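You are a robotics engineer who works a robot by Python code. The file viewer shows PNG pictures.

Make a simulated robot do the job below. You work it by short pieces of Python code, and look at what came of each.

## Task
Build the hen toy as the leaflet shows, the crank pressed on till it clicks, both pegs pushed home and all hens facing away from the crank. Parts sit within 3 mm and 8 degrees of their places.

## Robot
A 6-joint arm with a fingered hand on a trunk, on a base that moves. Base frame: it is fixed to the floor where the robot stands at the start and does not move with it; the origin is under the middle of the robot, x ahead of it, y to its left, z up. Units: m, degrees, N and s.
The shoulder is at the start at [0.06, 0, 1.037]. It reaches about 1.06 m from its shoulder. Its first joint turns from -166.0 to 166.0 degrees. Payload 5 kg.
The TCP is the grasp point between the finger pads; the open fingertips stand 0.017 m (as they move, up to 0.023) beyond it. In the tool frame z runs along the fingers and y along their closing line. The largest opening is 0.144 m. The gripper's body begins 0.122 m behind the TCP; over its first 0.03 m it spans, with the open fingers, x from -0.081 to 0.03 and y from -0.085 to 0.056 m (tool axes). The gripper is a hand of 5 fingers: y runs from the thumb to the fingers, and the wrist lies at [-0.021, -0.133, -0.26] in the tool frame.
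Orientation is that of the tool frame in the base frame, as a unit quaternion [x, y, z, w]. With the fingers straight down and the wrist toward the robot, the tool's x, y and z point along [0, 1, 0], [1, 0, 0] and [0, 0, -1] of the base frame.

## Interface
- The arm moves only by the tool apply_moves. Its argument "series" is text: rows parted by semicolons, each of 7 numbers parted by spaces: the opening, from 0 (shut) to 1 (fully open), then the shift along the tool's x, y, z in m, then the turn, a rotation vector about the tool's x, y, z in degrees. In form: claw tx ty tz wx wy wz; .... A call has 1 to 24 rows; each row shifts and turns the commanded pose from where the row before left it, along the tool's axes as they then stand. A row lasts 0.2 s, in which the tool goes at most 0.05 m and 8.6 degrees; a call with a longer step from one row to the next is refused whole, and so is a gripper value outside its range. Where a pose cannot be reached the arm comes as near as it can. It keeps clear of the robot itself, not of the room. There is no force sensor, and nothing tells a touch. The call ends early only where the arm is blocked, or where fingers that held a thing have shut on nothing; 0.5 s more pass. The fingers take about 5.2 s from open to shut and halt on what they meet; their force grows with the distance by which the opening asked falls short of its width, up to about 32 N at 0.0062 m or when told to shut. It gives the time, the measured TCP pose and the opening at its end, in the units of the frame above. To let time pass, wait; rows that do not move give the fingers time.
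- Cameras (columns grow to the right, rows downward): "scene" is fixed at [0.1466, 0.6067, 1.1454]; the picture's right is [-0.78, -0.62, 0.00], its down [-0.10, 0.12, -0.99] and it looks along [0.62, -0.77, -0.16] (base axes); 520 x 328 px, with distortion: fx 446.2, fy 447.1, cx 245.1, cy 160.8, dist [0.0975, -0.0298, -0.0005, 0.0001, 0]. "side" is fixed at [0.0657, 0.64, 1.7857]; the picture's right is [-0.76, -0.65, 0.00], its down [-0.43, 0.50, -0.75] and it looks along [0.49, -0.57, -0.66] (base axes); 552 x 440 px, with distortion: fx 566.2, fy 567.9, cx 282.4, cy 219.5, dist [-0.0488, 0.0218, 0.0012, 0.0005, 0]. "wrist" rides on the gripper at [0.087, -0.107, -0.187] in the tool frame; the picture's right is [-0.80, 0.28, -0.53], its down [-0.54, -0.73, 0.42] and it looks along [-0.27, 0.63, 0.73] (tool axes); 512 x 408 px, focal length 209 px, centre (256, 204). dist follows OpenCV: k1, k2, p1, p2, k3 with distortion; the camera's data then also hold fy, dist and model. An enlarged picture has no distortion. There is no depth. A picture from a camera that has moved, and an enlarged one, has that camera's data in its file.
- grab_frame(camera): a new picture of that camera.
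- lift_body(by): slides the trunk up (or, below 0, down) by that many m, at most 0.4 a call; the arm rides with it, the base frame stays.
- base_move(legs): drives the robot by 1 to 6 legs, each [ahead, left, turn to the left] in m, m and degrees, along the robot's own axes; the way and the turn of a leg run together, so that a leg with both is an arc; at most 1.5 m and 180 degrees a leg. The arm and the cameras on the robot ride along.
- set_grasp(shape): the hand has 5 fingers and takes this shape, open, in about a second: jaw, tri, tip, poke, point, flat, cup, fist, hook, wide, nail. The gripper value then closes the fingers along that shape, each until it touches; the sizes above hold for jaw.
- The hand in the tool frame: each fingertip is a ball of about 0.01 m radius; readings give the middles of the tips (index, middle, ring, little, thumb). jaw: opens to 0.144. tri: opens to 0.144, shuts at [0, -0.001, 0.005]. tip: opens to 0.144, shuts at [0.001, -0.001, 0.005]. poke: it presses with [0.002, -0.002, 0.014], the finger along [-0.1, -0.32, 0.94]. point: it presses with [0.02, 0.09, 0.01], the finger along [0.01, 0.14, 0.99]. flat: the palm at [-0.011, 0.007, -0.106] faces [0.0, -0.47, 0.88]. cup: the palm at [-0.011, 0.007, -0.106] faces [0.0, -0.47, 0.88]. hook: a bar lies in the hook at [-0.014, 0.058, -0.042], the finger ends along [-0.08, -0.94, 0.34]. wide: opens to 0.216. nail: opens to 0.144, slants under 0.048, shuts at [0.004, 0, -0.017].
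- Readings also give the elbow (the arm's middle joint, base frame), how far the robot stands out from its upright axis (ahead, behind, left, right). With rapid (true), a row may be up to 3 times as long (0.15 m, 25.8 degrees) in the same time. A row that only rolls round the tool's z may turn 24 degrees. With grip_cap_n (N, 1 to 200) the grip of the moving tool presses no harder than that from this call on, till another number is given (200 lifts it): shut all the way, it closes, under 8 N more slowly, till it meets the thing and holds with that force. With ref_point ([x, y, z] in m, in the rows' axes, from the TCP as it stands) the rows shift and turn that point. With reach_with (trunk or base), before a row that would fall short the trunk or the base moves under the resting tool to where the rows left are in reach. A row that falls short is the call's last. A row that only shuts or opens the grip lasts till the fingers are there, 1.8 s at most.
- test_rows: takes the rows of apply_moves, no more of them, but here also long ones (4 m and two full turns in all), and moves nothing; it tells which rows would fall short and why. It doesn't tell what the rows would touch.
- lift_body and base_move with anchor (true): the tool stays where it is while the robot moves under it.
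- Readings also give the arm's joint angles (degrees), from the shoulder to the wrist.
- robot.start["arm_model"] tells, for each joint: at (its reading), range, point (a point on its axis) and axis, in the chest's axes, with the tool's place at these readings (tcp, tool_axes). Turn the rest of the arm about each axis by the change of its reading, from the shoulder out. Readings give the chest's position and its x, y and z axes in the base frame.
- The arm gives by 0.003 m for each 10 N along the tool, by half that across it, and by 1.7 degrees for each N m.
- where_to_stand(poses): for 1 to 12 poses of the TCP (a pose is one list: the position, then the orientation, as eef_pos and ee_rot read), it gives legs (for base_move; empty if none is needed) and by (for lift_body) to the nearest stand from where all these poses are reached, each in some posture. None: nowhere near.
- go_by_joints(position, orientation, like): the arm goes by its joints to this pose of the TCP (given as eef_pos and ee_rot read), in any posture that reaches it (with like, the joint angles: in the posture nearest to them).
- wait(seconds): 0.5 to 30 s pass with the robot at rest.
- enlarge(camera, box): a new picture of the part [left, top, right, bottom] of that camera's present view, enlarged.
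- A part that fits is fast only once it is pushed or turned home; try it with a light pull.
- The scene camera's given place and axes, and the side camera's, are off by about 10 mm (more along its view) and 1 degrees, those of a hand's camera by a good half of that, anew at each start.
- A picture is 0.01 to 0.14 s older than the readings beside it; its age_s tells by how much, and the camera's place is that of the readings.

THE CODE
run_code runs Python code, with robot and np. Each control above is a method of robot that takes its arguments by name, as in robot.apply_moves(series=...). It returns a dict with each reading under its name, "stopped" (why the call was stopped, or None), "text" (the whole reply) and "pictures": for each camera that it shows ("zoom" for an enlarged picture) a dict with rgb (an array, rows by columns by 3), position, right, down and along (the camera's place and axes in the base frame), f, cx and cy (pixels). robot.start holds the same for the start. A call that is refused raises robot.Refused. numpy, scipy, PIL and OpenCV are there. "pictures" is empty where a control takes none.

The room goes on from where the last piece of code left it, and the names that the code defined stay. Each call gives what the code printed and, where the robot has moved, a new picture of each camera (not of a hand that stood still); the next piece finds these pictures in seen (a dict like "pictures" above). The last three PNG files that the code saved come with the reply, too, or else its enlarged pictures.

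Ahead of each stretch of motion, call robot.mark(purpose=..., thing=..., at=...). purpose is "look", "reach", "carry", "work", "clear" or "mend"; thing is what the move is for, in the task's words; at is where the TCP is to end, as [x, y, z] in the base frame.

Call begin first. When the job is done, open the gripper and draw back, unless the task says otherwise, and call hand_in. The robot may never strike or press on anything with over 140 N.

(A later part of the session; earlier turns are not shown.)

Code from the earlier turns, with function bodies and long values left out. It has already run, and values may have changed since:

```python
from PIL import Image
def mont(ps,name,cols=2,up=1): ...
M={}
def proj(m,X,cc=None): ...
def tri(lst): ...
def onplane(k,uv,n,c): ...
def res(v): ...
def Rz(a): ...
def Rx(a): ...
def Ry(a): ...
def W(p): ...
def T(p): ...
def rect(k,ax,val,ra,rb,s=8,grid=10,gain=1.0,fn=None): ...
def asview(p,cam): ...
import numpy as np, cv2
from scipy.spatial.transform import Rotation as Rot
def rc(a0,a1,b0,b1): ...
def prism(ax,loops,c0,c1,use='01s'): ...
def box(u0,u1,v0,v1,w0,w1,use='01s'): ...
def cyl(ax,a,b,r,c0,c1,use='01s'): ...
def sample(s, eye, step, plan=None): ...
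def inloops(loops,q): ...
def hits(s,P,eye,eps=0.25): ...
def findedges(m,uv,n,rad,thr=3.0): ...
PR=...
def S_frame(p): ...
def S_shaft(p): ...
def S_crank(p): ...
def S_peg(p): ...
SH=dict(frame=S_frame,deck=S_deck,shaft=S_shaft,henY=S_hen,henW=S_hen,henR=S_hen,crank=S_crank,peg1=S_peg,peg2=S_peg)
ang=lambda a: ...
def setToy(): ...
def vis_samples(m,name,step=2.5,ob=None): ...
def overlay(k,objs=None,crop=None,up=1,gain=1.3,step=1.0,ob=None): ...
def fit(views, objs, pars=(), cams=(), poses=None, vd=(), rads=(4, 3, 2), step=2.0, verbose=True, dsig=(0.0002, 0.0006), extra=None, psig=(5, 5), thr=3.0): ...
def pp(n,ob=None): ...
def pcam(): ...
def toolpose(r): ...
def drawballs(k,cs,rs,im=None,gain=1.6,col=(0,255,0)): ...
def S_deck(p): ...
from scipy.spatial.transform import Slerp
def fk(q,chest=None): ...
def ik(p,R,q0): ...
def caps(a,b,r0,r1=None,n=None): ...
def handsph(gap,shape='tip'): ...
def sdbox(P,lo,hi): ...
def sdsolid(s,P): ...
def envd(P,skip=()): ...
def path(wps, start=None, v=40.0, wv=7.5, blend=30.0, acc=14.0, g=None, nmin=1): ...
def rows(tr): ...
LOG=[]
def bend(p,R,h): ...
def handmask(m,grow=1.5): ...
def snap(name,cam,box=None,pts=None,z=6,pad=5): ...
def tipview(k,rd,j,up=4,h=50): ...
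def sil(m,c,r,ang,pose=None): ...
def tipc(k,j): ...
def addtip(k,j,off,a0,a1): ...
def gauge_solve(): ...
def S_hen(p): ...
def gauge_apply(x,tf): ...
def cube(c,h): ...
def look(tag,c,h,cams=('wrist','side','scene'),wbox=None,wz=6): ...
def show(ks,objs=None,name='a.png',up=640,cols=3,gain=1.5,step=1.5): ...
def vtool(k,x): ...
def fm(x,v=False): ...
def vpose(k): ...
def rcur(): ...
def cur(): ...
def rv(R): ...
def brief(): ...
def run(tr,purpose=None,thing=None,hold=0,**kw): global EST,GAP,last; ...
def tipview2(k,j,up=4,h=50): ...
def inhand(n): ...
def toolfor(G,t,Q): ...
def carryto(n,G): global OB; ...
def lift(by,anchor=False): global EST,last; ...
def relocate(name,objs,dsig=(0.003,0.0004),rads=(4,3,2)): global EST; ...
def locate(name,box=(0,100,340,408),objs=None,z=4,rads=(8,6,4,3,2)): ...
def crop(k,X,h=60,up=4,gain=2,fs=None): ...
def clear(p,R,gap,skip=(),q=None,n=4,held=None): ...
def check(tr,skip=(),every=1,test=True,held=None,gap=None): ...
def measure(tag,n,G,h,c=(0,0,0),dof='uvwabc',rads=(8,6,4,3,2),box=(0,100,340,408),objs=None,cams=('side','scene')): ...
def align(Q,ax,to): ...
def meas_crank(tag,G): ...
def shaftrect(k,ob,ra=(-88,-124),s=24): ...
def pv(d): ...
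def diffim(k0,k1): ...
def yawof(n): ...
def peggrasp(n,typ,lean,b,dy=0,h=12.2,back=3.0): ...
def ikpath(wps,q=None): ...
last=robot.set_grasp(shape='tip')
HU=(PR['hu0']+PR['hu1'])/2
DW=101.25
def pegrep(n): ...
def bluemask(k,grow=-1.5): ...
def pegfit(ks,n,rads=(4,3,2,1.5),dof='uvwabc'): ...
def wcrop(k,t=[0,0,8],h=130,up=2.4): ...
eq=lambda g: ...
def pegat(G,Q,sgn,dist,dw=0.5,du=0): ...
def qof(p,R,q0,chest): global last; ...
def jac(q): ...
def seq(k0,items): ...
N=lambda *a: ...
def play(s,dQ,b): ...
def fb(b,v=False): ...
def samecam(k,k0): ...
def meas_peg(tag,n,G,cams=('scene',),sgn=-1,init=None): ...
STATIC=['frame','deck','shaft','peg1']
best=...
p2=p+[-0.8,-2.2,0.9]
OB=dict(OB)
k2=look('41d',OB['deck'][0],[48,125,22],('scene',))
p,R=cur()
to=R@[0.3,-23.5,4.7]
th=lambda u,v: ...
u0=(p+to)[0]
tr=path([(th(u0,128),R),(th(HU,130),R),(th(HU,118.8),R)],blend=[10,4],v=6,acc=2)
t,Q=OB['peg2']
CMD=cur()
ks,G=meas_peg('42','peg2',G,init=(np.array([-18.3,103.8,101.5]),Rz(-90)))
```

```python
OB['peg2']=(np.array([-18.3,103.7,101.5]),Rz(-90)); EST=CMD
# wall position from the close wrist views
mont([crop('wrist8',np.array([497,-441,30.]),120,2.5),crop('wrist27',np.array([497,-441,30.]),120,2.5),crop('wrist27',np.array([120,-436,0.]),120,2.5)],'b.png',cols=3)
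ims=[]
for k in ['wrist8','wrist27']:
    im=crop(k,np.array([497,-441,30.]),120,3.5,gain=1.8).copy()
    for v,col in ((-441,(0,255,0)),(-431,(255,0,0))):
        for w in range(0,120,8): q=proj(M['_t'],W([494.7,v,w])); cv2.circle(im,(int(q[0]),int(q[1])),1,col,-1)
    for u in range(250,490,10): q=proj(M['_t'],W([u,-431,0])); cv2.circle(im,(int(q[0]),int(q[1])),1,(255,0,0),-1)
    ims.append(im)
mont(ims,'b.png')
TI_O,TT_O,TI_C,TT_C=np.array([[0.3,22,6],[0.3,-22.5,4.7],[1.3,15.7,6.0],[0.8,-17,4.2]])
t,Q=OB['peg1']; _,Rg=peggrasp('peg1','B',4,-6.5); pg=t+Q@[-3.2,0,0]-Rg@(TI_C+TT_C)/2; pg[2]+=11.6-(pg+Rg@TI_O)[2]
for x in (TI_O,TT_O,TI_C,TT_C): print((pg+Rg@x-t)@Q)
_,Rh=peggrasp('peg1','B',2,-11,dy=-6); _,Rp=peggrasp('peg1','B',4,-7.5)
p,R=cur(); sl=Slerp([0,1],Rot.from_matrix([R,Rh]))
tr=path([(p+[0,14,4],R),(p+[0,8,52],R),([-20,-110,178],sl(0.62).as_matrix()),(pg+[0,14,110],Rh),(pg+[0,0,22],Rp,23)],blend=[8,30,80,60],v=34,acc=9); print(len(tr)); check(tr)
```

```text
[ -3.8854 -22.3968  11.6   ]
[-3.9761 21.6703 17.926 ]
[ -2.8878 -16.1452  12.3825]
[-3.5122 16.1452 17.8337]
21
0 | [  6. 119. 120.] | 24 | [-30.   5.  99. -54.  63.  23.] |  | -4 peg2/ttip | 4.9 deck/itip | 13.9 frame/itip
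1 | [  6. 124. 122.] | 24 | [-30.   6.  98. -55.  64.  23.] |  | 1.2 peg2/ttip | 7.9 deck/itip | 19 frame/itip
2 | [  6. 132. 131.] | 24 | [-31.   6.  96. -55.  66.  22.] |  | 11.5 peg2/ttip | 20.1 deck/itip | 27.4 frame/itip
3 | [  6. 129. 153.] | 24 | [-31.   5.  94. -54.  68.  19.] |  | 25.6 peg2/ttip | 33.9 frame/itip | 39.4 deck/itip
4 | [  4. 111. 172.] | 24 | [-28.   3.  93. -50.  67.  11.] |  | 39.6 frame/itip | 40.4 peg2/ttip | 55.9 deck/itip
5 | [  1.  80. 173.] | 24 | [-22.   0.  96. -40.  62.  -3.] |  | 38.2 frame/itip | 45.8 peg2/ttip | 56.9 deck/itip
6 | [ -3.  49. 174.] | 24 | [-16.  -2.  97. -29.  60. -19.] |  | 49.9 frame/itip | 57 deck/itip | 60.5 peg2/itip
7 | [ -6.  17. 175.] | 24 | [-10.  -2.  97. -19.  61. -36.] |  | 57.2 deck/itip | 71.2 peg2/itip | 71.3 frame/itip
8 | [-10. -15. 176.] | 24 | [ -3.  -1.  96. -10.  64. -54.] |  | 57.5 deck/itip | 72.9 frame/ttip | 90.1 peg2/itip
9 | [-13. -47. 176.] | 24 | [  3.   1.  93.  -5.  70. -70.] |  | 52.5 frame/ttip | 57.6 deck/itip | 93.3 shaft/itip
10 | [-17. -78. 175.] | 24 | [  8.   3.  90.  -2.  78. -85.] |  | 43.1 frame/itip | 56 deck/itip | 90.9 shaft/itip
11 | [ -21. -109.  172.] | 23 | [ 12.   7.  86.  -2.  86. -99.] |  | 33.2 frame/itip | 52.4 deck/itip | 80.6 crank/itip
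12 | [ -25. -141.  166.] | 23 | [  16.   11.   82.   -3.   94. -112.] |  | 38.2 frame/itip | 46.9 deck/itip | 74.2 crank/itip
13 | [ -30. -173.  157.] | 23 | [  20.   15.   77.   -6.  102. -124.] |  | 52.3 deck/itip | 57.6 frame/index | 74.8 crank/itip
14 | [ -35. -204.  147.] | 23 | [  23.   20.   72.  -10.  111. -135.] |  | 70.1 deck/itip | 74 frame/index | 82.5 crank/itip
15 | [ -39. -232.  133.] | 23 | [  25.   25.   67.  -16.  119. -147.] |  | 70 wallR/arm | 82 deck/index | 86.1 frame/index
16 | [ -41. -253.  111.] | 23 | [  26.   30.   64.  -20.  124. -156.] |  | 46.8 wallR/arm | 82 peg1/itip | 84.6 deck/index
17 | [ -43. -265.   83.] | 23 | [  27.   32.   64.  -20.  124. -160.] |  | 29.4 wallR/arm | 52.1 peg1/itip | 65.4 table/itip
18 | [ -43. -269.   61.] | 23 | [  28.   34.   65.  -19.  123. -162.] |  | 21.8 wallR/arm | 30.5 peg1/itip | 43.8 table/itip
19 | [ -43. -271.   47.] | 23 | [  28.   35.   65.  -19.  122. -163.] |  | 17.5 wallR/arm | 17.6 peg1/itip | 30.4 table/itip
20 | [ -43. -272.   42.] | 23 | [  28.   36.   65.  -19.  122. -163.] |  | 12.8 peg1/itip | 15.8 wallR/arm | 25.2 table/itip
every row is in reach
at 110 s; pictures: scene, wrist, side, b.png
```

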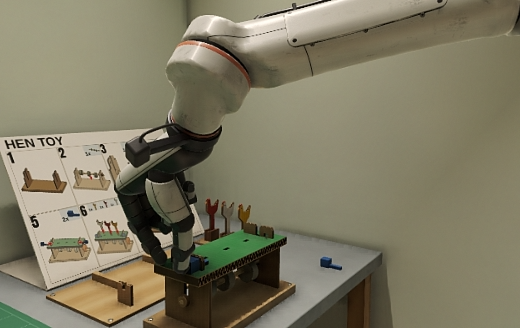

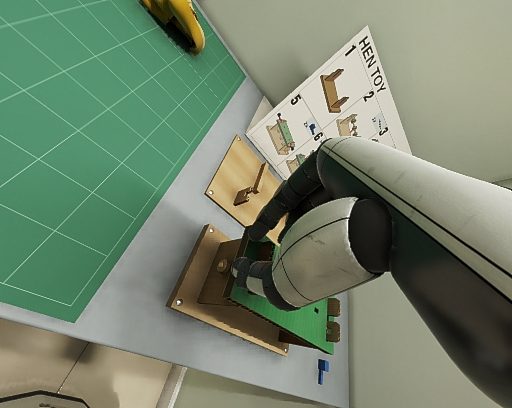

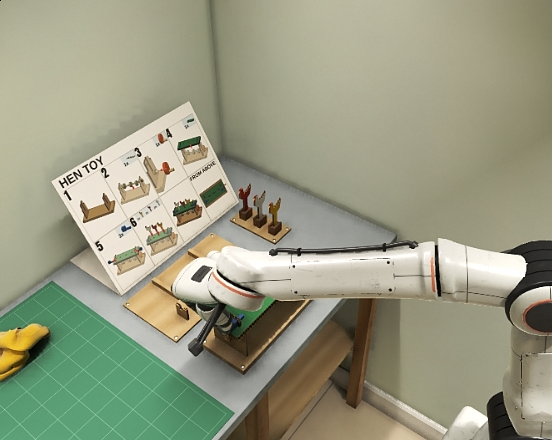

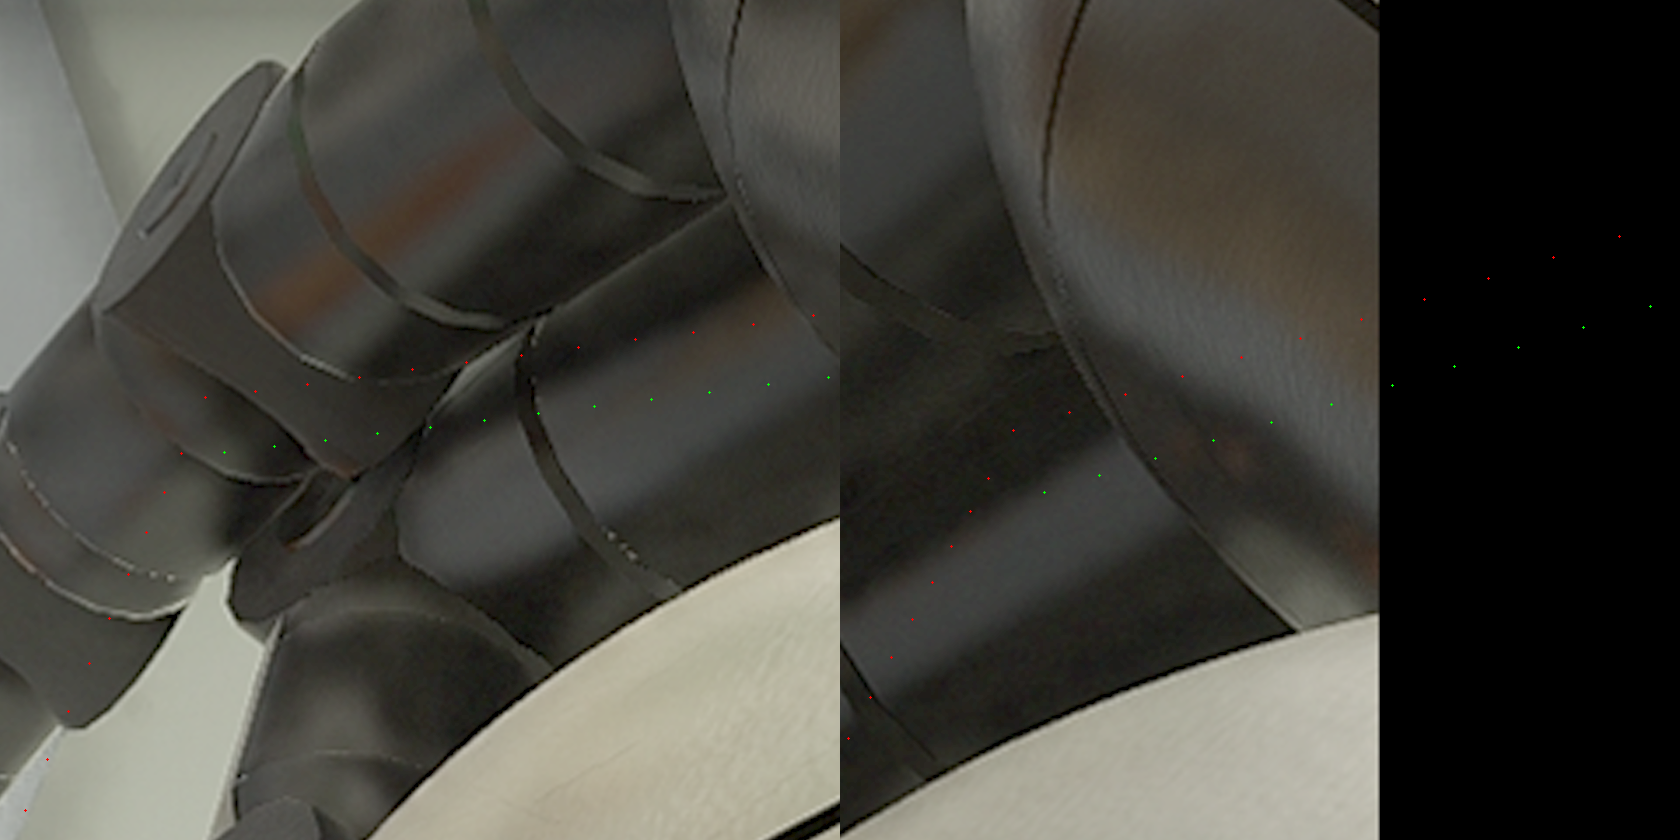

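```python
import inspect
check(tr,every=2)
print(STATIC, OB['peg1'], PR)
```

```text
0 | [  6. 119. 120.] | 24 | [-30.   5.  99. -54.  63.  23.] |  | -4 peg2/ttip | 4.9 deck/itip | 13.9 frame/itip
2 | [  6. 132. 131.] | 24 | [-31.   6.  96. -55.  66.  22.] |  | 11.5 peg2/ttip | 20.1 deck/itip | 27.4 frame/itip
4 | [  4. 111. 172.] | 24 | [-28.   3.  93. -50.  67.  11.] |  | 39.6 frame/itip | 40.4 peg2/ttip | 55.9 deck/itip
6 | [ -3.  49. 174.] | 24 | [-16.  -2.  97. -29.  60. -19.] |  | 49.9 frame/itip | 57 deck/itip | 60.5 peg2/itip
8 | [-10. -15. 176.] | 24 | [ -3.  -1.  96. -10.  64. -54.] |  | 57.5 deck/itip | 72.9 frame/ttip | 90.1 peg2/itip
10 | [-17. -78. 175.] | 24 | [  8.   3.  90.  -2.  78. -85.] |  | 43.1 frame/itip | 56 deck/itip | 90.9 shaft/itip
12 | [ -25. -141.  166.] | 23 | [  16.   11.   82.   -3.   94. -112.] |  | 38.2 frame/itip | 46.9 deck/itip | 74.2 crank/itip
14 | [ -35. -204.  147.] | 23 | [  23.   20.   72.  -10.  111. -135.] |  | 70.1 deck/itip | 74 frame/index | 82.5 crank/itip
16 | [ -41. -253.  111.] | 23 | [  26.   30.   64.  -20.  124. -156.] |  | 46.8 wallR/arm | 82 peg1/itip | 84.6 deck/index
18 | [ -43. -269.   61.] | 23 | [  28.   34.   65.  -19.  123. -162.] |  | 21.8 wallR/arm | 30.5 peg1/itip | 43.8 table/itip
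20 | [ -43. -272.   42.] | 23 | [  28.   36.   65.  -19.  122. -163.] |  | 12.8 peg1/itip | 15.8 wallR/arm | 25.2 table/itip
every row is in reach
['frame', 'deck', 'shaft', 'peg1'] (array([ -47.3689, -273.0498,    0.    ]), array([[-0.9999,  0.0153,  0.    ],
       [-0.0153, -0.9999,  0.    ],
       [ 0.    ,  0.    ,  1.    ]])) {'ox': np.float64(613.5758733922315), 'oy': np.float64(68.5628176857536), 'oz': np.float64(800.6075116256987), 'yaw': np.float64(3.4594737684742), 'bu': np.float64(59.72483908594575), 'bv': np.float64(124.43272253277772), 'bw': np.float64(14.563961291857556), 'wv': np.float64(91.77381505590412), 'wt': np.float64(2.8799668274727015), 'wu': np.float64(43.91402262465804), 'tu': np.float64(30.953898512727452), 'su': np.float64(4.367359907605973), 'sb': np.float64(47.684882107111704), 'sh': np.float64(87.50464390106626), 'top': np.float64(120.35008242471685), 'hu0': np.float64(-22.37950421301712), 'hu1': np.float64(-13.49677413452998), 'hw0': np.float64(101.14109116239887), 'hw1': np.float64(108.5769184405156), 'pu0': np.float64(104.94219680986156), 'pu1': np.float64(274.4383913153341), 'pv': np.float64(149.47250051953955), 'pw': np.float64(5.503414258092289), 'Hu0': np.float64(119.90567727006919), 'Hu1': np.float64(269.41614080035004), 'Hv0': np.float64(-284.1336636999173), 'Hv1': np.float64(-214.6896430707959), 'Hw': np.float64(5.470717570103809), 'du': np.float64(43.99927442303069), 'dv': np.float64(115.75499487376062), 'dt': 14.0, 'dsu': np.float64(31.522687199699057), 'dsv': np.float64(3.503549311178782), 'dhu': np.float64(3.262185627632302), 'dhv': np.float64(6.290430002720232), 'dp': np.float64(53.85382855305142), 'sr': np.float64(3.9278353187200024), 'sL': np.float64(106.60542489541014), 'sR': np.float64(-117.78691157500242), 'cr': np.float64(18.000223510852855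), 'ct': np.float64(7.0332943871611295), 'c0u': np.float64(0.6742377056053269), 'c0w': np.float64(4.920383245908983), 'c1u': np.float64(4.048418351921404), 'c1w': np.float64(-3.0528994506005467), 'c2u': np.float64(-4.569408161058978), 'c2w': np.float64(-1.9433184345268693), 'kr': np.float64(8.94088005038993), 'k0': np.float64(96.726541949137), 'k1': np.float64(102.80847274224588), 'k2': np.float64(-104.71843128090093), 'k3': np.float64(-107.39791677770909), 'ht': np.float64(2.760520576047913), 'hs': np.float64(6.074993173399538), 'hb': np.float64(-63.14780299308343), 'kR': np.float64(22.851633035975105), 'kT': np.float64(11.955557717217797), 'kh': np.float64(4.326523095230786), 'ke': np.float64(14.951498060231364), 'kp': np.float64(4.906119069113695), 'kl': np.float64(23.319286206500493), 'gx': np.float64(8.85346442063851), 'gy': np.float64(7.8995078305655095), 'gz': np.float64(16.52358607983962), 'gl': np.float64(24.942750989858897), 'gw': np.float64(3.8771644582240032), 'g0': np.float64(0.0), 'g1': np.float64(5.914099884128113), 'hk': np.float64(99.49943421160081)}
at 110 s; pictures: scene, wrist, side
```

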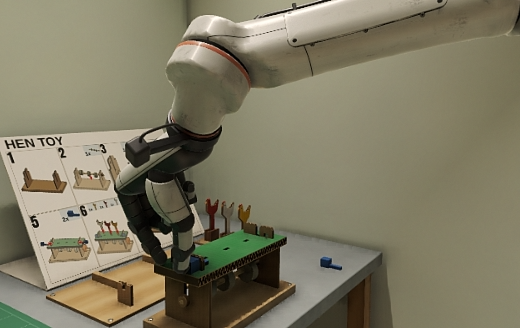

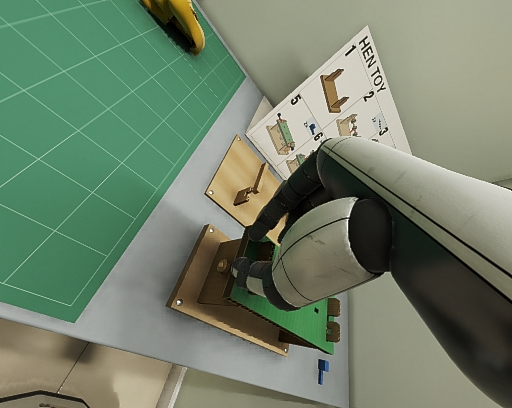

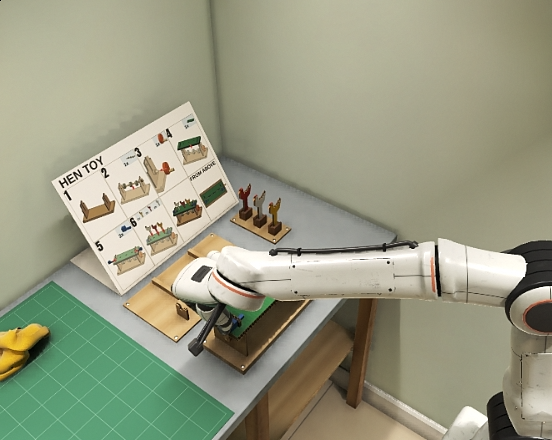

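```python
run(tr,'reach','peg')
print(last['joint angles'])
```

```text
["joints allow a turn about the tool's z of: [100.0, 0.0]"]
t 114.8 stopped None read p [ -42.4 -271.8   43.8] gap 0.0229 tips [0.0004, 0.022, 0.0059] [0.0004, -0.0245, 0.0042] q [27.6, 35.2, 0.0, 65.0, -19.0, 121.9, -162.7] chest z 0.8859
  read miss [ 0.4 -0.   1.8] [-0.05 -0.05 -0.16]
[27.6, 35.2, 0.0, 65.0, -19.0, 121.9, -162.7]
at 115 s; pictures: scene, wrist, side
```

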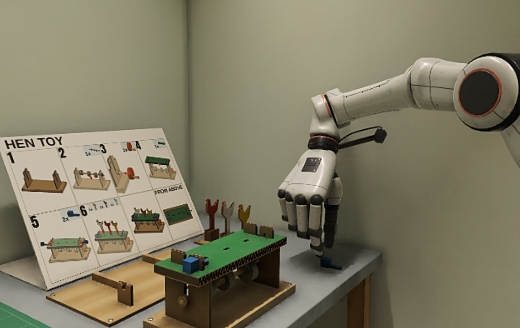

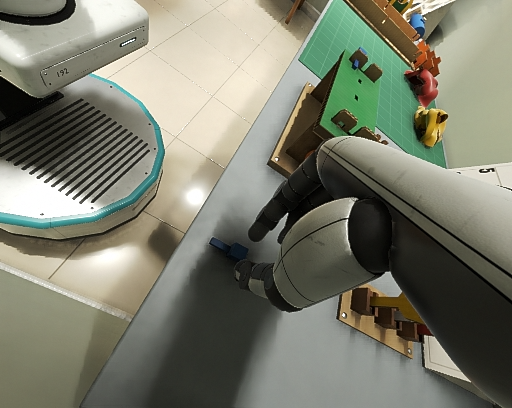

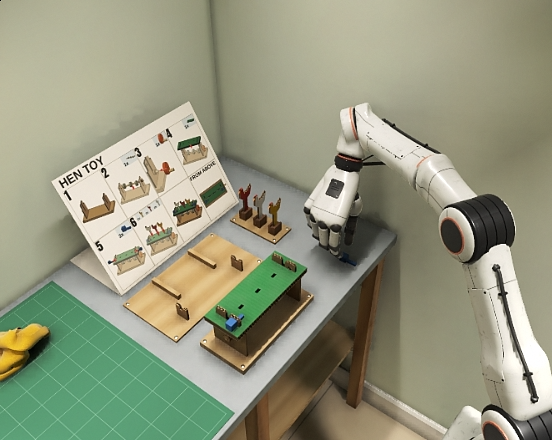

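```python
OB=dict(OB)
OB['peg2']=(np.array([-18,103.7,101.3]),Rz(-90))
ks=look('43a',OB['peg2'][0]+[0,-10,8],[30,30,16],('side','scene'))
for k in ks: M[k]['mask']=None
a=[]
def bluemask2(k):
    m=M[k]; a=cv2.GaussianBlur(m['rgb'],(0,0),1).astype(float); bl=((a[...,2]-a[...,0])>0.3*a[...,2]+2).astype(np.uint8)
    m['mask']=(1-cv2.dilate(bl,np.ones((7,7),np.uint8))).astype(np.uint8)
pegfit(ks,'peg2',rads=(6,4,3,2,1.5))
kd=look('43d',[0,0,100],[50,120,20],('side','scene'))
fit(kd,['deck'],poses={'deck':'uvwabc'},rads=(5,3,2)); pp('deck')
```

```text
side43a/peg2 n189 0.17  scene43a/peg2 n172 0.29
peg2 [-18.45 103.81 101.57] [  0.11  -0.11 -89.98]
  sd [0.1  0.1  0.08 0.17 0.33 0.19]
  tip (bottom centre) [-18.44  70.01 101.64] du -0.5 dw 0.39 to tab -24.64 head gap 0.32
side43d/deck n272 0.19  scene43d/deck n228 0.15
deck [  0.06  -0.33 101.3 ] [-0.   -0.01 -0.3 ]
at 115 s; pictures: a.png
```

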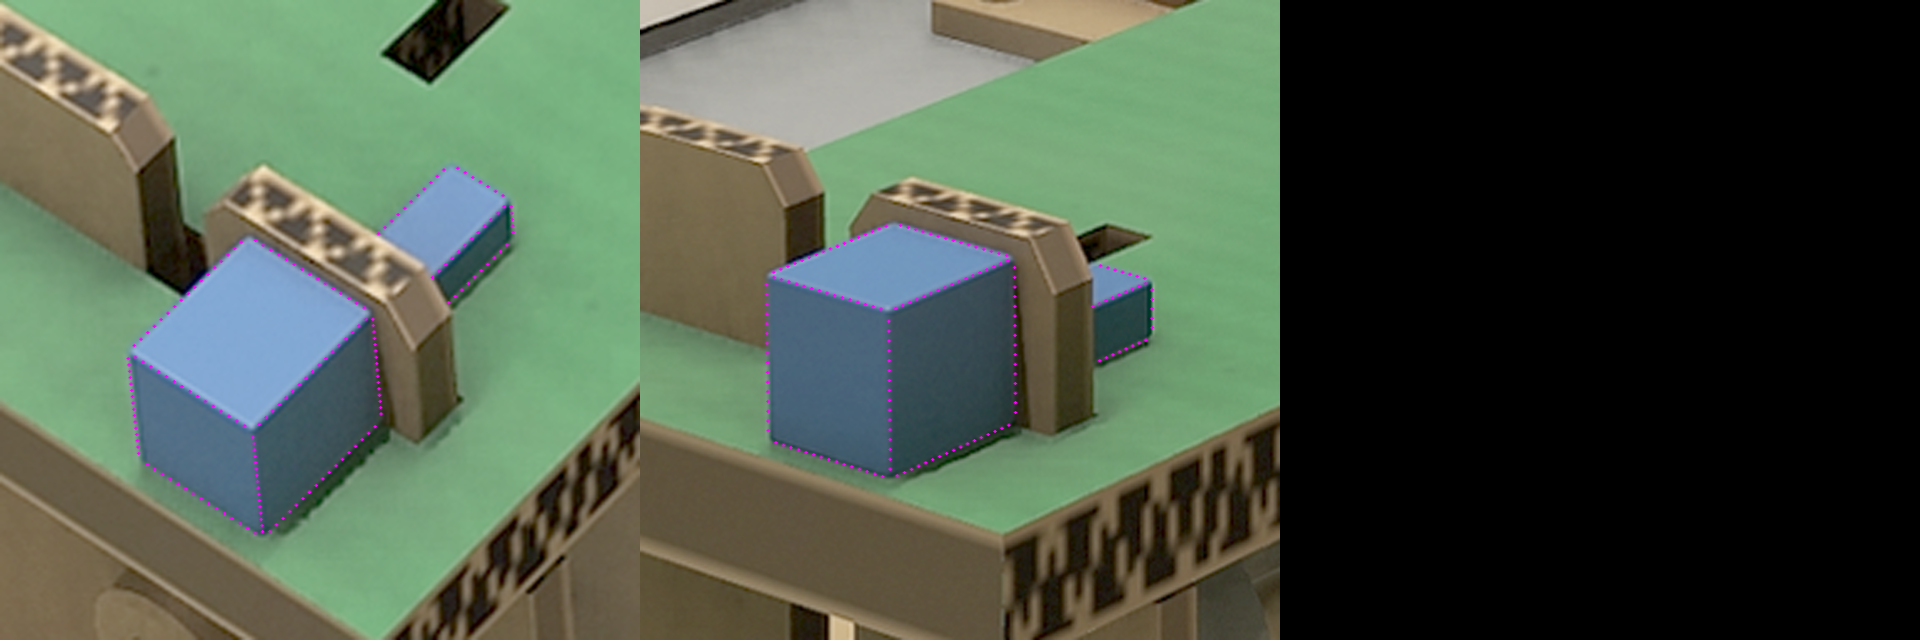

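```python
print(list(OB), list(SH))
CMD=(EST[0].copy(),EST[1].copy())
locate('wrist43',box=(190,30,450,370),objs=['frame','deck','peg1','holder'] if 'holder' in OB else ['frame','deck','peg1'])
print(rcur()[0])
show(['wrist43'],['frame','deck','peg1']+(['holder'] if 'holder' in OB else []),up=1300,cols=1,gain=1.9)
```

```text
['frame', 'deck', 'shaft', 'henY', 'henW', 'henR', 'crank', 'peg1', 'peg2'] ['frame', 'deck', 'shaft', 'henY', 'henW', 'henR', 'crank', 'peg1', 'peg2']
wrist43/frame n507 0.23  wrist43/deck n160 0.13  wrist43/peg1 n57 0.33
  seen p [ -42.49 -271.96   43.04] rot [-2.92  9.12 90.33] vs expected [ 0.3  -0.19  1.03] [-0.13 -0.   -0.1 ] d [0.2  1.52 0.05] [ 0.01 -0.08 -0.06] sd [0.17 0.11 0.18 0.4  0.54 0.3 ]
[ -42.3543 -271.8023   43.7925]
at 115 s; pictures: a.png
```

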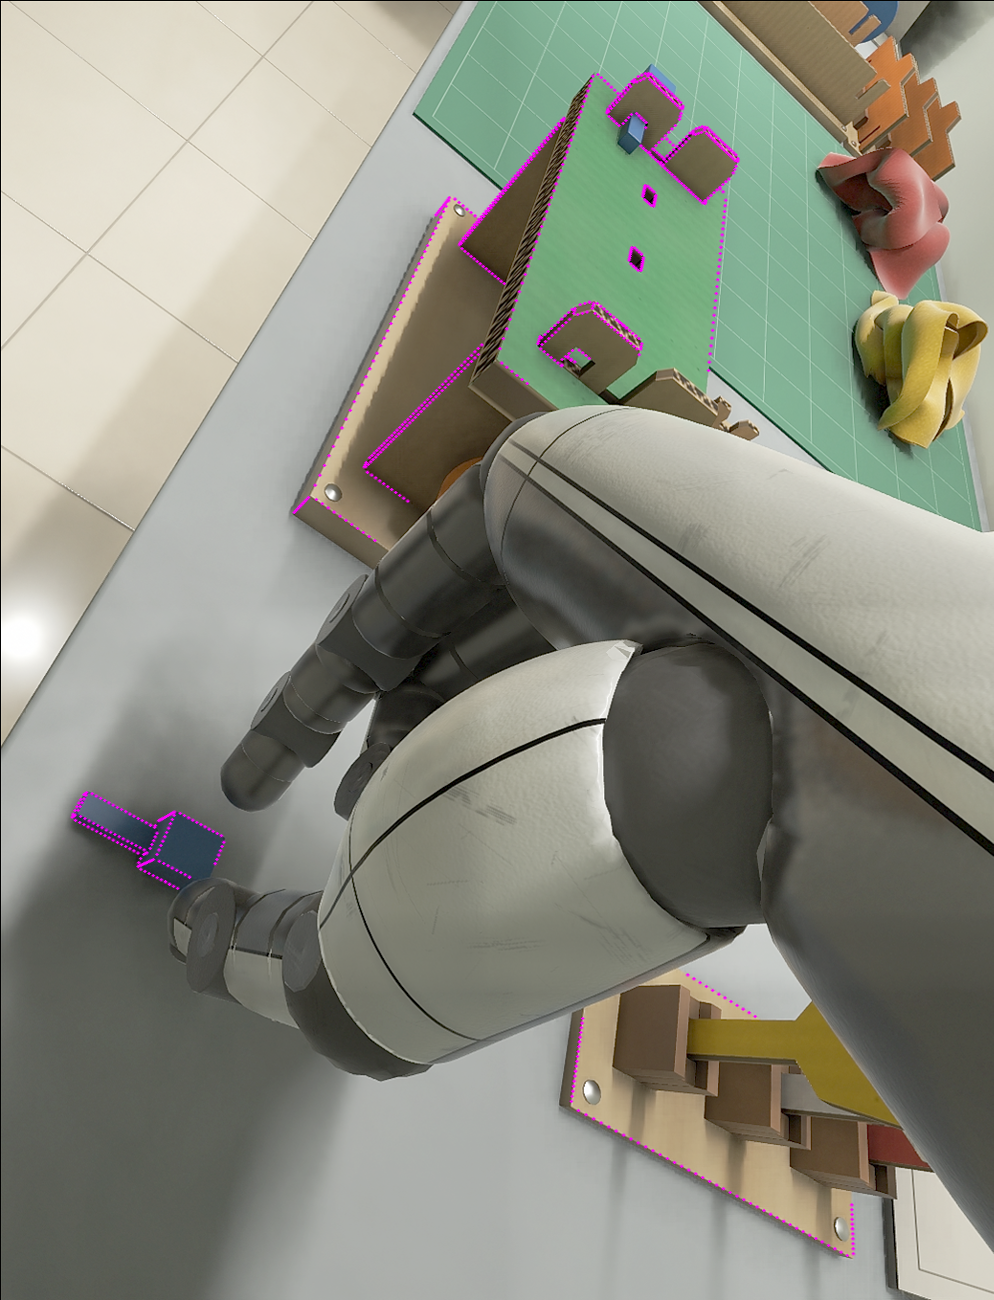

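```python
ks=look('43z',OB['peg1'][0]+[-10,0,8],[30,30,16],('wrist','scene','side')); samecam(ks[0],'wrist43')
pegfit(ks,'peg1',dof='uvc')
pg,Rg=peggrasp('peg1','B',4,-6.5,h=15.5)
print(pg, [np.round(pg+Rg@x,1) for x in ([0.4,22,5.9],[0.4,-24.5,4.2],[1,15,6],[0.5,-16.5,4.3],[-21.2,-133.4,-260.2])])
pg[2]=20.0
tr=path([(pg,Rg,23)],v=12,acc=6); check(tr)
```

```text
wrist43z/peg1 n215 0.32  scene43z/peg1 n196 0.35  side43z/peg1 n204 0.33
peg1 [ -47.3  -273.06    0.  ] [   0.      0.   -179.42]
  sd [0.04 0.05 0.17]
  tip (bottom centre) [ -81.09 -273.4     0.  ] du -63.15 dw -101.25 to tab 178.75 head gap 178.49
[ -43.7068 -272.0406   19.6846] [array([ -44.7, -250.9,   11.4]), array([ -44.1, -296.9,   18.3]), array([ -45.3, -257.8,   12.1]), array([ -44.3, -288.9,   17.3]), array([  -3.4, -375. ,  291.2])]
0 | [ -42. -272.   43.] | 23 | [  28.   35.   65.  -19.  122. -163.] |  | 13.5 peg1/itip | 16.1 wallR/arm | 26.2 table/itip
1 | [ -43. -272.   40.] | 23 | [  28.   35.   66.  -18.  121. -163.] |  | 11.1 peg1/itip | 15.4 wallR/arm | 23.3 table/itip
2 | [ -43. -272.   32.] | 23 | [  28.   36.   66.  -18.  120. -162.] |  | 5.6 peg1/itip | 13.3 wallR/arm | 14.9 table/itip
3 | [ -44. -272.   23.] | 23 | [  28.   36.   67.  -17.  119. -162.] |  | 3.7 peg1/itip | 6.5 table/itip | 11.2 wallR/arm
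4 | [ -44. -272.   20.] | 23 | [  28.   36.   67.  -16.  119. -162.] |  | 3 peg1/ttip | 3.5 table/itip | 10.5 wallR/arm
every row is in reach
at 115 s; pictures: scene, wrist, side, a.png
```

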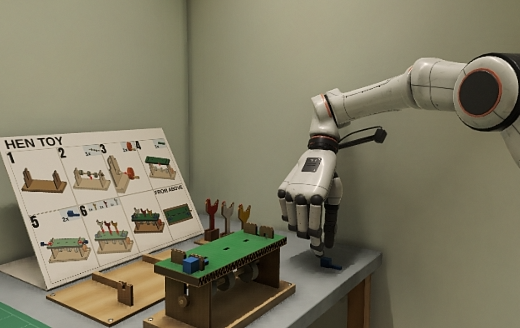

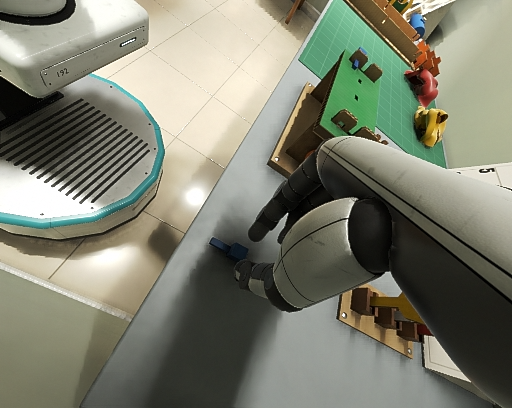

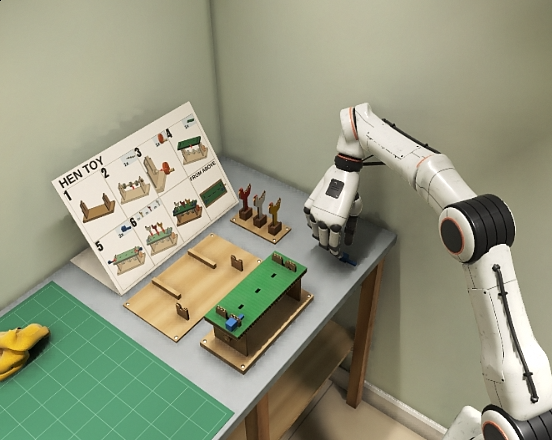

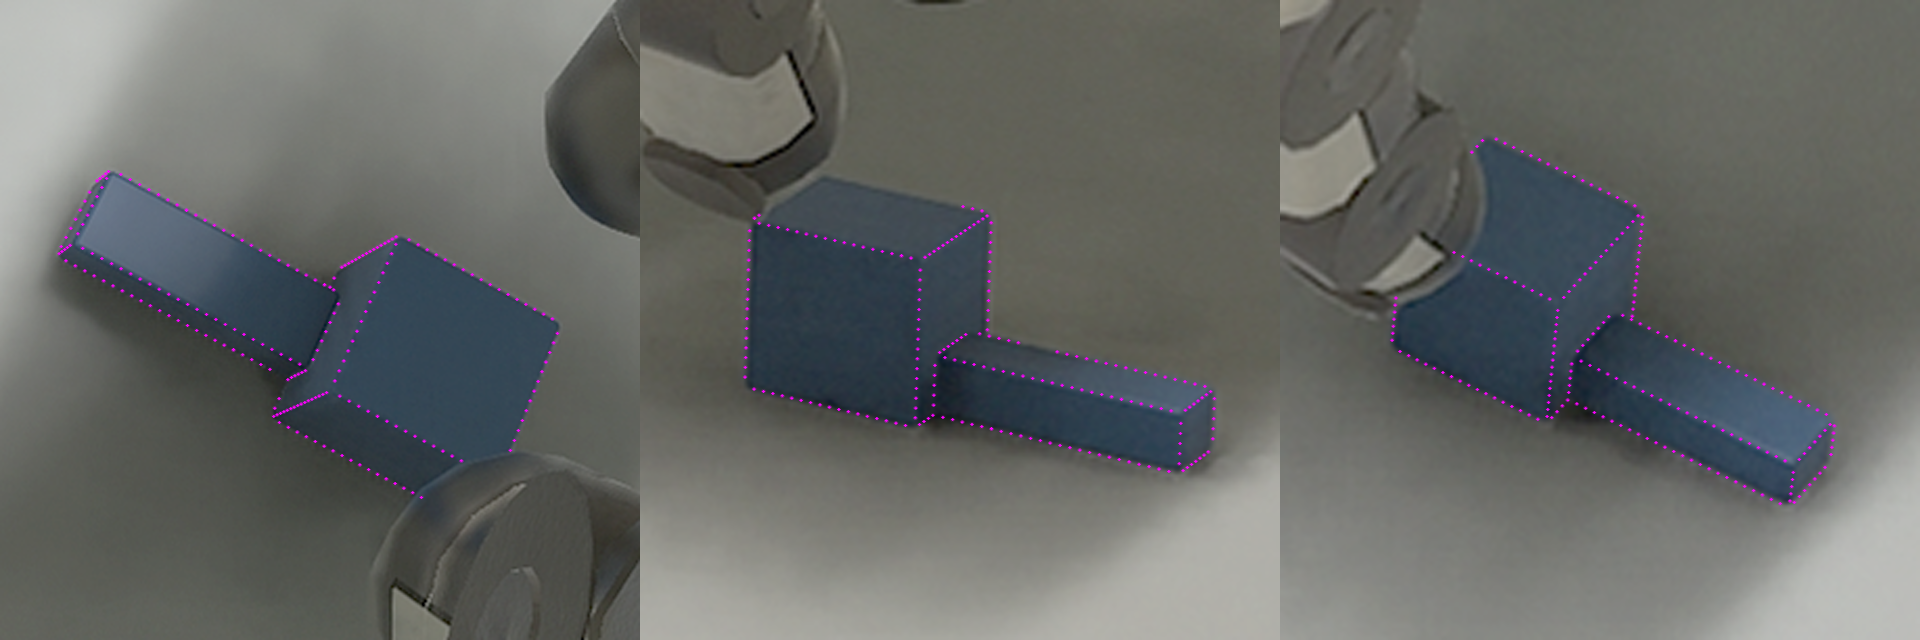

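```python
pg[0]=-43.3; pg[1]=-271.9
tr=path([(pg,Rg,23)],v=12,acc=6)
run(tr,'reach','peg')
CMD=(EST[0].copy(),EST[1].copy())
OB=dict(OB)
locate('wrist44',box=(190,30,450,370),objs=['frame','deck','peg1'])
ks=look('44z',OB['peg1'][0]+[-5,0,12],[35,35,22],('wrist','scene','side')); samecam(ks[0],'wrist44')
show(ks,['peg1'],gain=1.9)
p,R=cur(); print([np.round(p+R@x,1) for x in ([0.4,22,5.9],[0.4,-24.5,4.2],[1,15,6],[0.5,-16.5,4.3],[-21.2,-133.4,-260.2])])
```

```text
["joints allow a turn about the tool's z of: [100.0, 0.0]"]
t 116.5 stopped None read p [ -44.4 -270.2   19.7] gap 0.0227 tips [0.0004, 0.022, 0.0059] [0.0004, -0.0245, 0.0042] q [28.0, 36.4, 0.0, 66.8, -17.0, 119.6, -162.6] chest z 0.8858
  read miss [-1.1  1.7 -0.3] [0.23 0.6  0.17]
wrist44/frame n591 0.24  wrist44/deck n174 0.12  wrist44/peg1 n55 0.20
  seen p [ -44.1  -270.7    19.85] rot [-1.5   8.43 90.43] vs expected [-0.8   1.2  -0.15] [0.21 0.45 0.19] d [-0.45 -0.07  0.39] [-0.05 -0.03 -0.02] sd [0.13 0.09 0.14 0.32 0.45 0.27]
[array([ -45.3, -249.5,   11.6]), array([ -44.5, -295.5,   18.4]), array([ -45.8, -256.5,   12.3]), array([ -44.7, -287.6,   17.4]), array([  -1.2, -374.5,  290.7])]
at 117 s; pictures: scene, wrist, side, a.png
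```

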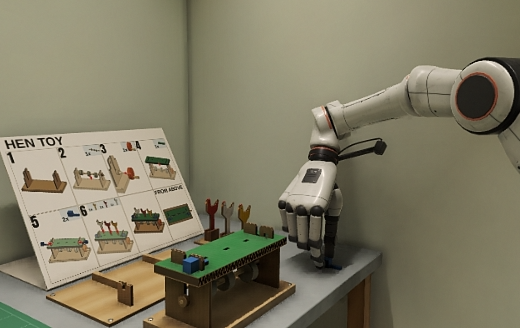

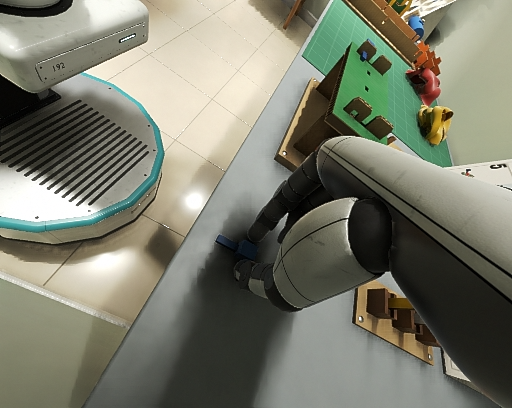

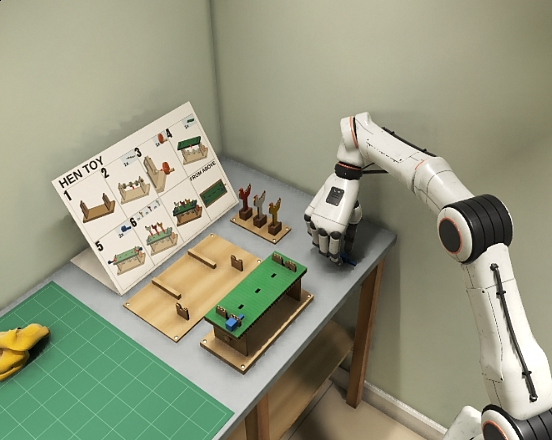

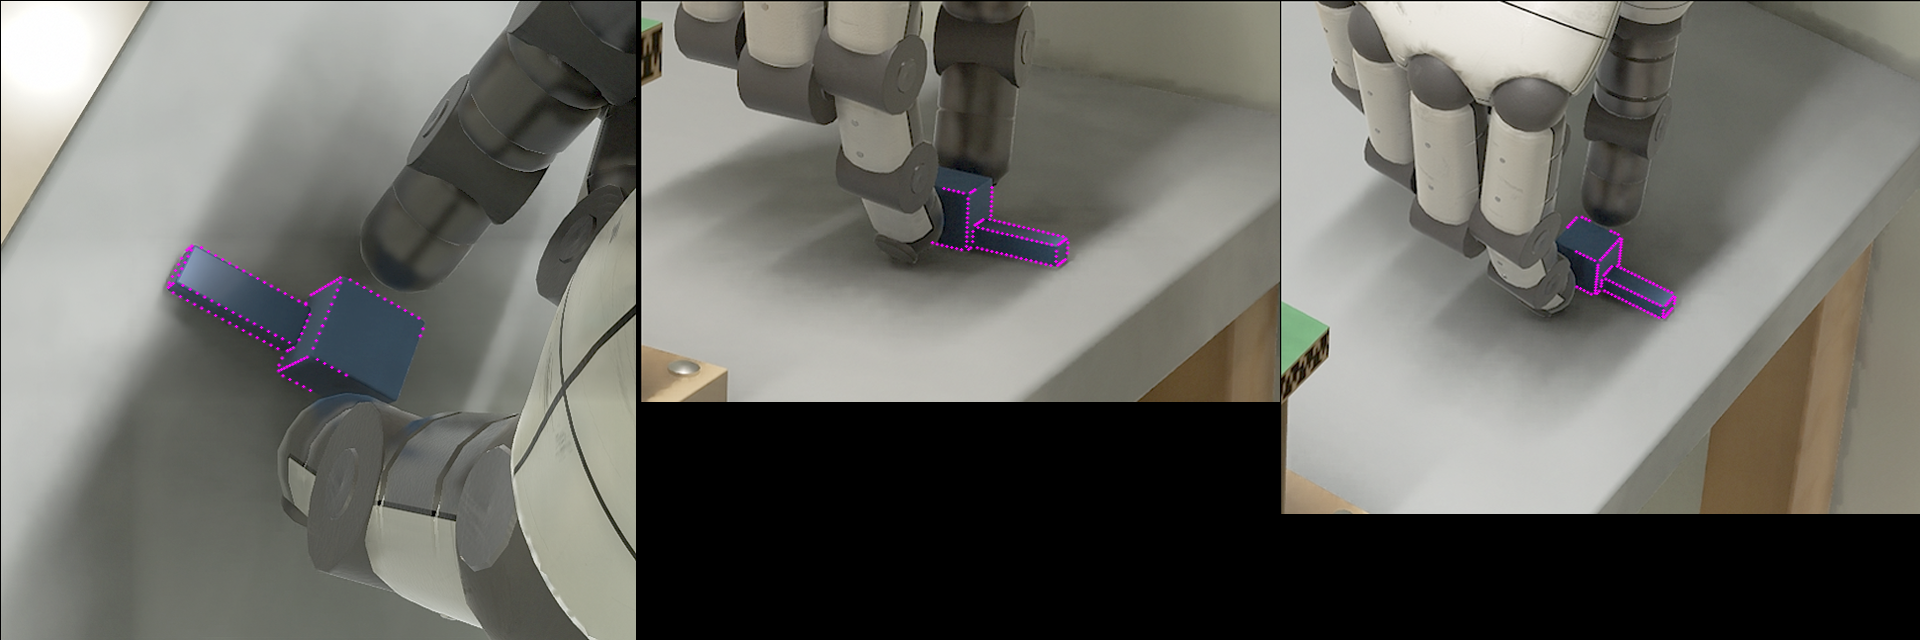

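```python
p,R=cur()
tr=[(p,R,23),(p+[0.6,-0.7,-0.4],R,18),(p+[0.7,-0.8,-1.0],R,0)]
run(tr,'reach','peg',hold=1,grip_cap_n=10)
CMD=(EST[0].copy(),EST[1].copy())
OB=dict(OB); STATIC=['frame','deck','shaft','peg2']
locate('wrist45',box=(190,30,450,370),objs=['frame','deck','peg2'])
ks=look('45z',OB['peg1'][0]+[-5,0,12],[35,35,22],('wrist','scene','side')); samecam(ks[0],'wrist45')
G1=pegfit(ks,'peg1',rads=(8,5,3,2,1.5)); print(G1[0],rv(G1[1]))
t,Q=OB['peg1']; p,R=cur()
print(last['text'])
```

```text
["joints allow a turn about the tool's z of: [100.0, 0.0]"]
t 117.8 stopped None read p [ -43.6 -273.1   18.4] gap 0.0202 tips [0.0024, 0.015, 0.0039] [-0.0006, -0.0173, 0.004] q [28.0, 36.7, 0.0, 66.5, -17.0, 119.6, -162.6] chest z 0.8858
  read miss [-0.2 -1.6 -0.5] [ 0.03  0.14 -0.02]
wrist45/frame n591 0.24  wrist45/deck n181 0.12  wrist45/peg2 n57 0.30
  seen p [ -43.23 -271.75   18.59] rot [-1.54  8.45 90.43] vs expected [ 0.17 -0.25 -0.27] [-0.04 -0.02  0.  ] d [-0.7   0.27 -0.05] [ 0.    0.01 -0.02] sd [0.15 0.12 0.14 0.32 0.46 0.33]
wrist45z/peg1 n188 0.34  scene45z/peg1 n150 0.23  side45z/peg1 n185 0.24
peg1 [ -47.54 -273.69    0.56] [   4.53   -0.02 -176.69]
  sd [0.05 0.13 0.14 0.56 0.32 0.23]
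  tip (bottom centre) [ -81.28 -275.64    0.57] du -63.34 dw -100.68 to tab 180.99 head gap 178.76
[ 2.9157  0.1171 18.4002] [178.11  -3.96   7.24]
time: 117.8
eef_pos: [0.5865, -0.2067, 0.819]
ee_rot: [-0.035, 0.997, -0.056, -0.038]
finger_gap: 0.0202
shape: tip
fingertips: [[0.0024, 0.015, 0.0039], [-0.0124, -0.0052, -0.0808], [-0.0348, -0.0092, -0.0904], [-0.0525, -0.0095, -0.0979], [-0.0006, -0.0173, 0.004]]
joint angles: [28.0, 36.7, 0.0, 66.5, -17.0, 119.6, -162.6]
elbow: [0.2735, -0.1145, 1.1454]
joints allow a turn about the tool's z of: [100.0, 0.0]
trunk travel left (down, up): [-0.296, 0.294]
robot x, y, heading: [-0.0003, -0.0023, -0.0]
stands out: [0.699, 0.319, 0.319, 0.37]
chest position: [0.0019, -0.0008, 0.8858]
chest axes: [[1.0, 0.0, -0.0013], [0.0, 1.0, 0.0004], [0.0013, -0.0004, 1.0]]
at 118 s; pictures: scene, wrist, side, a.png
```

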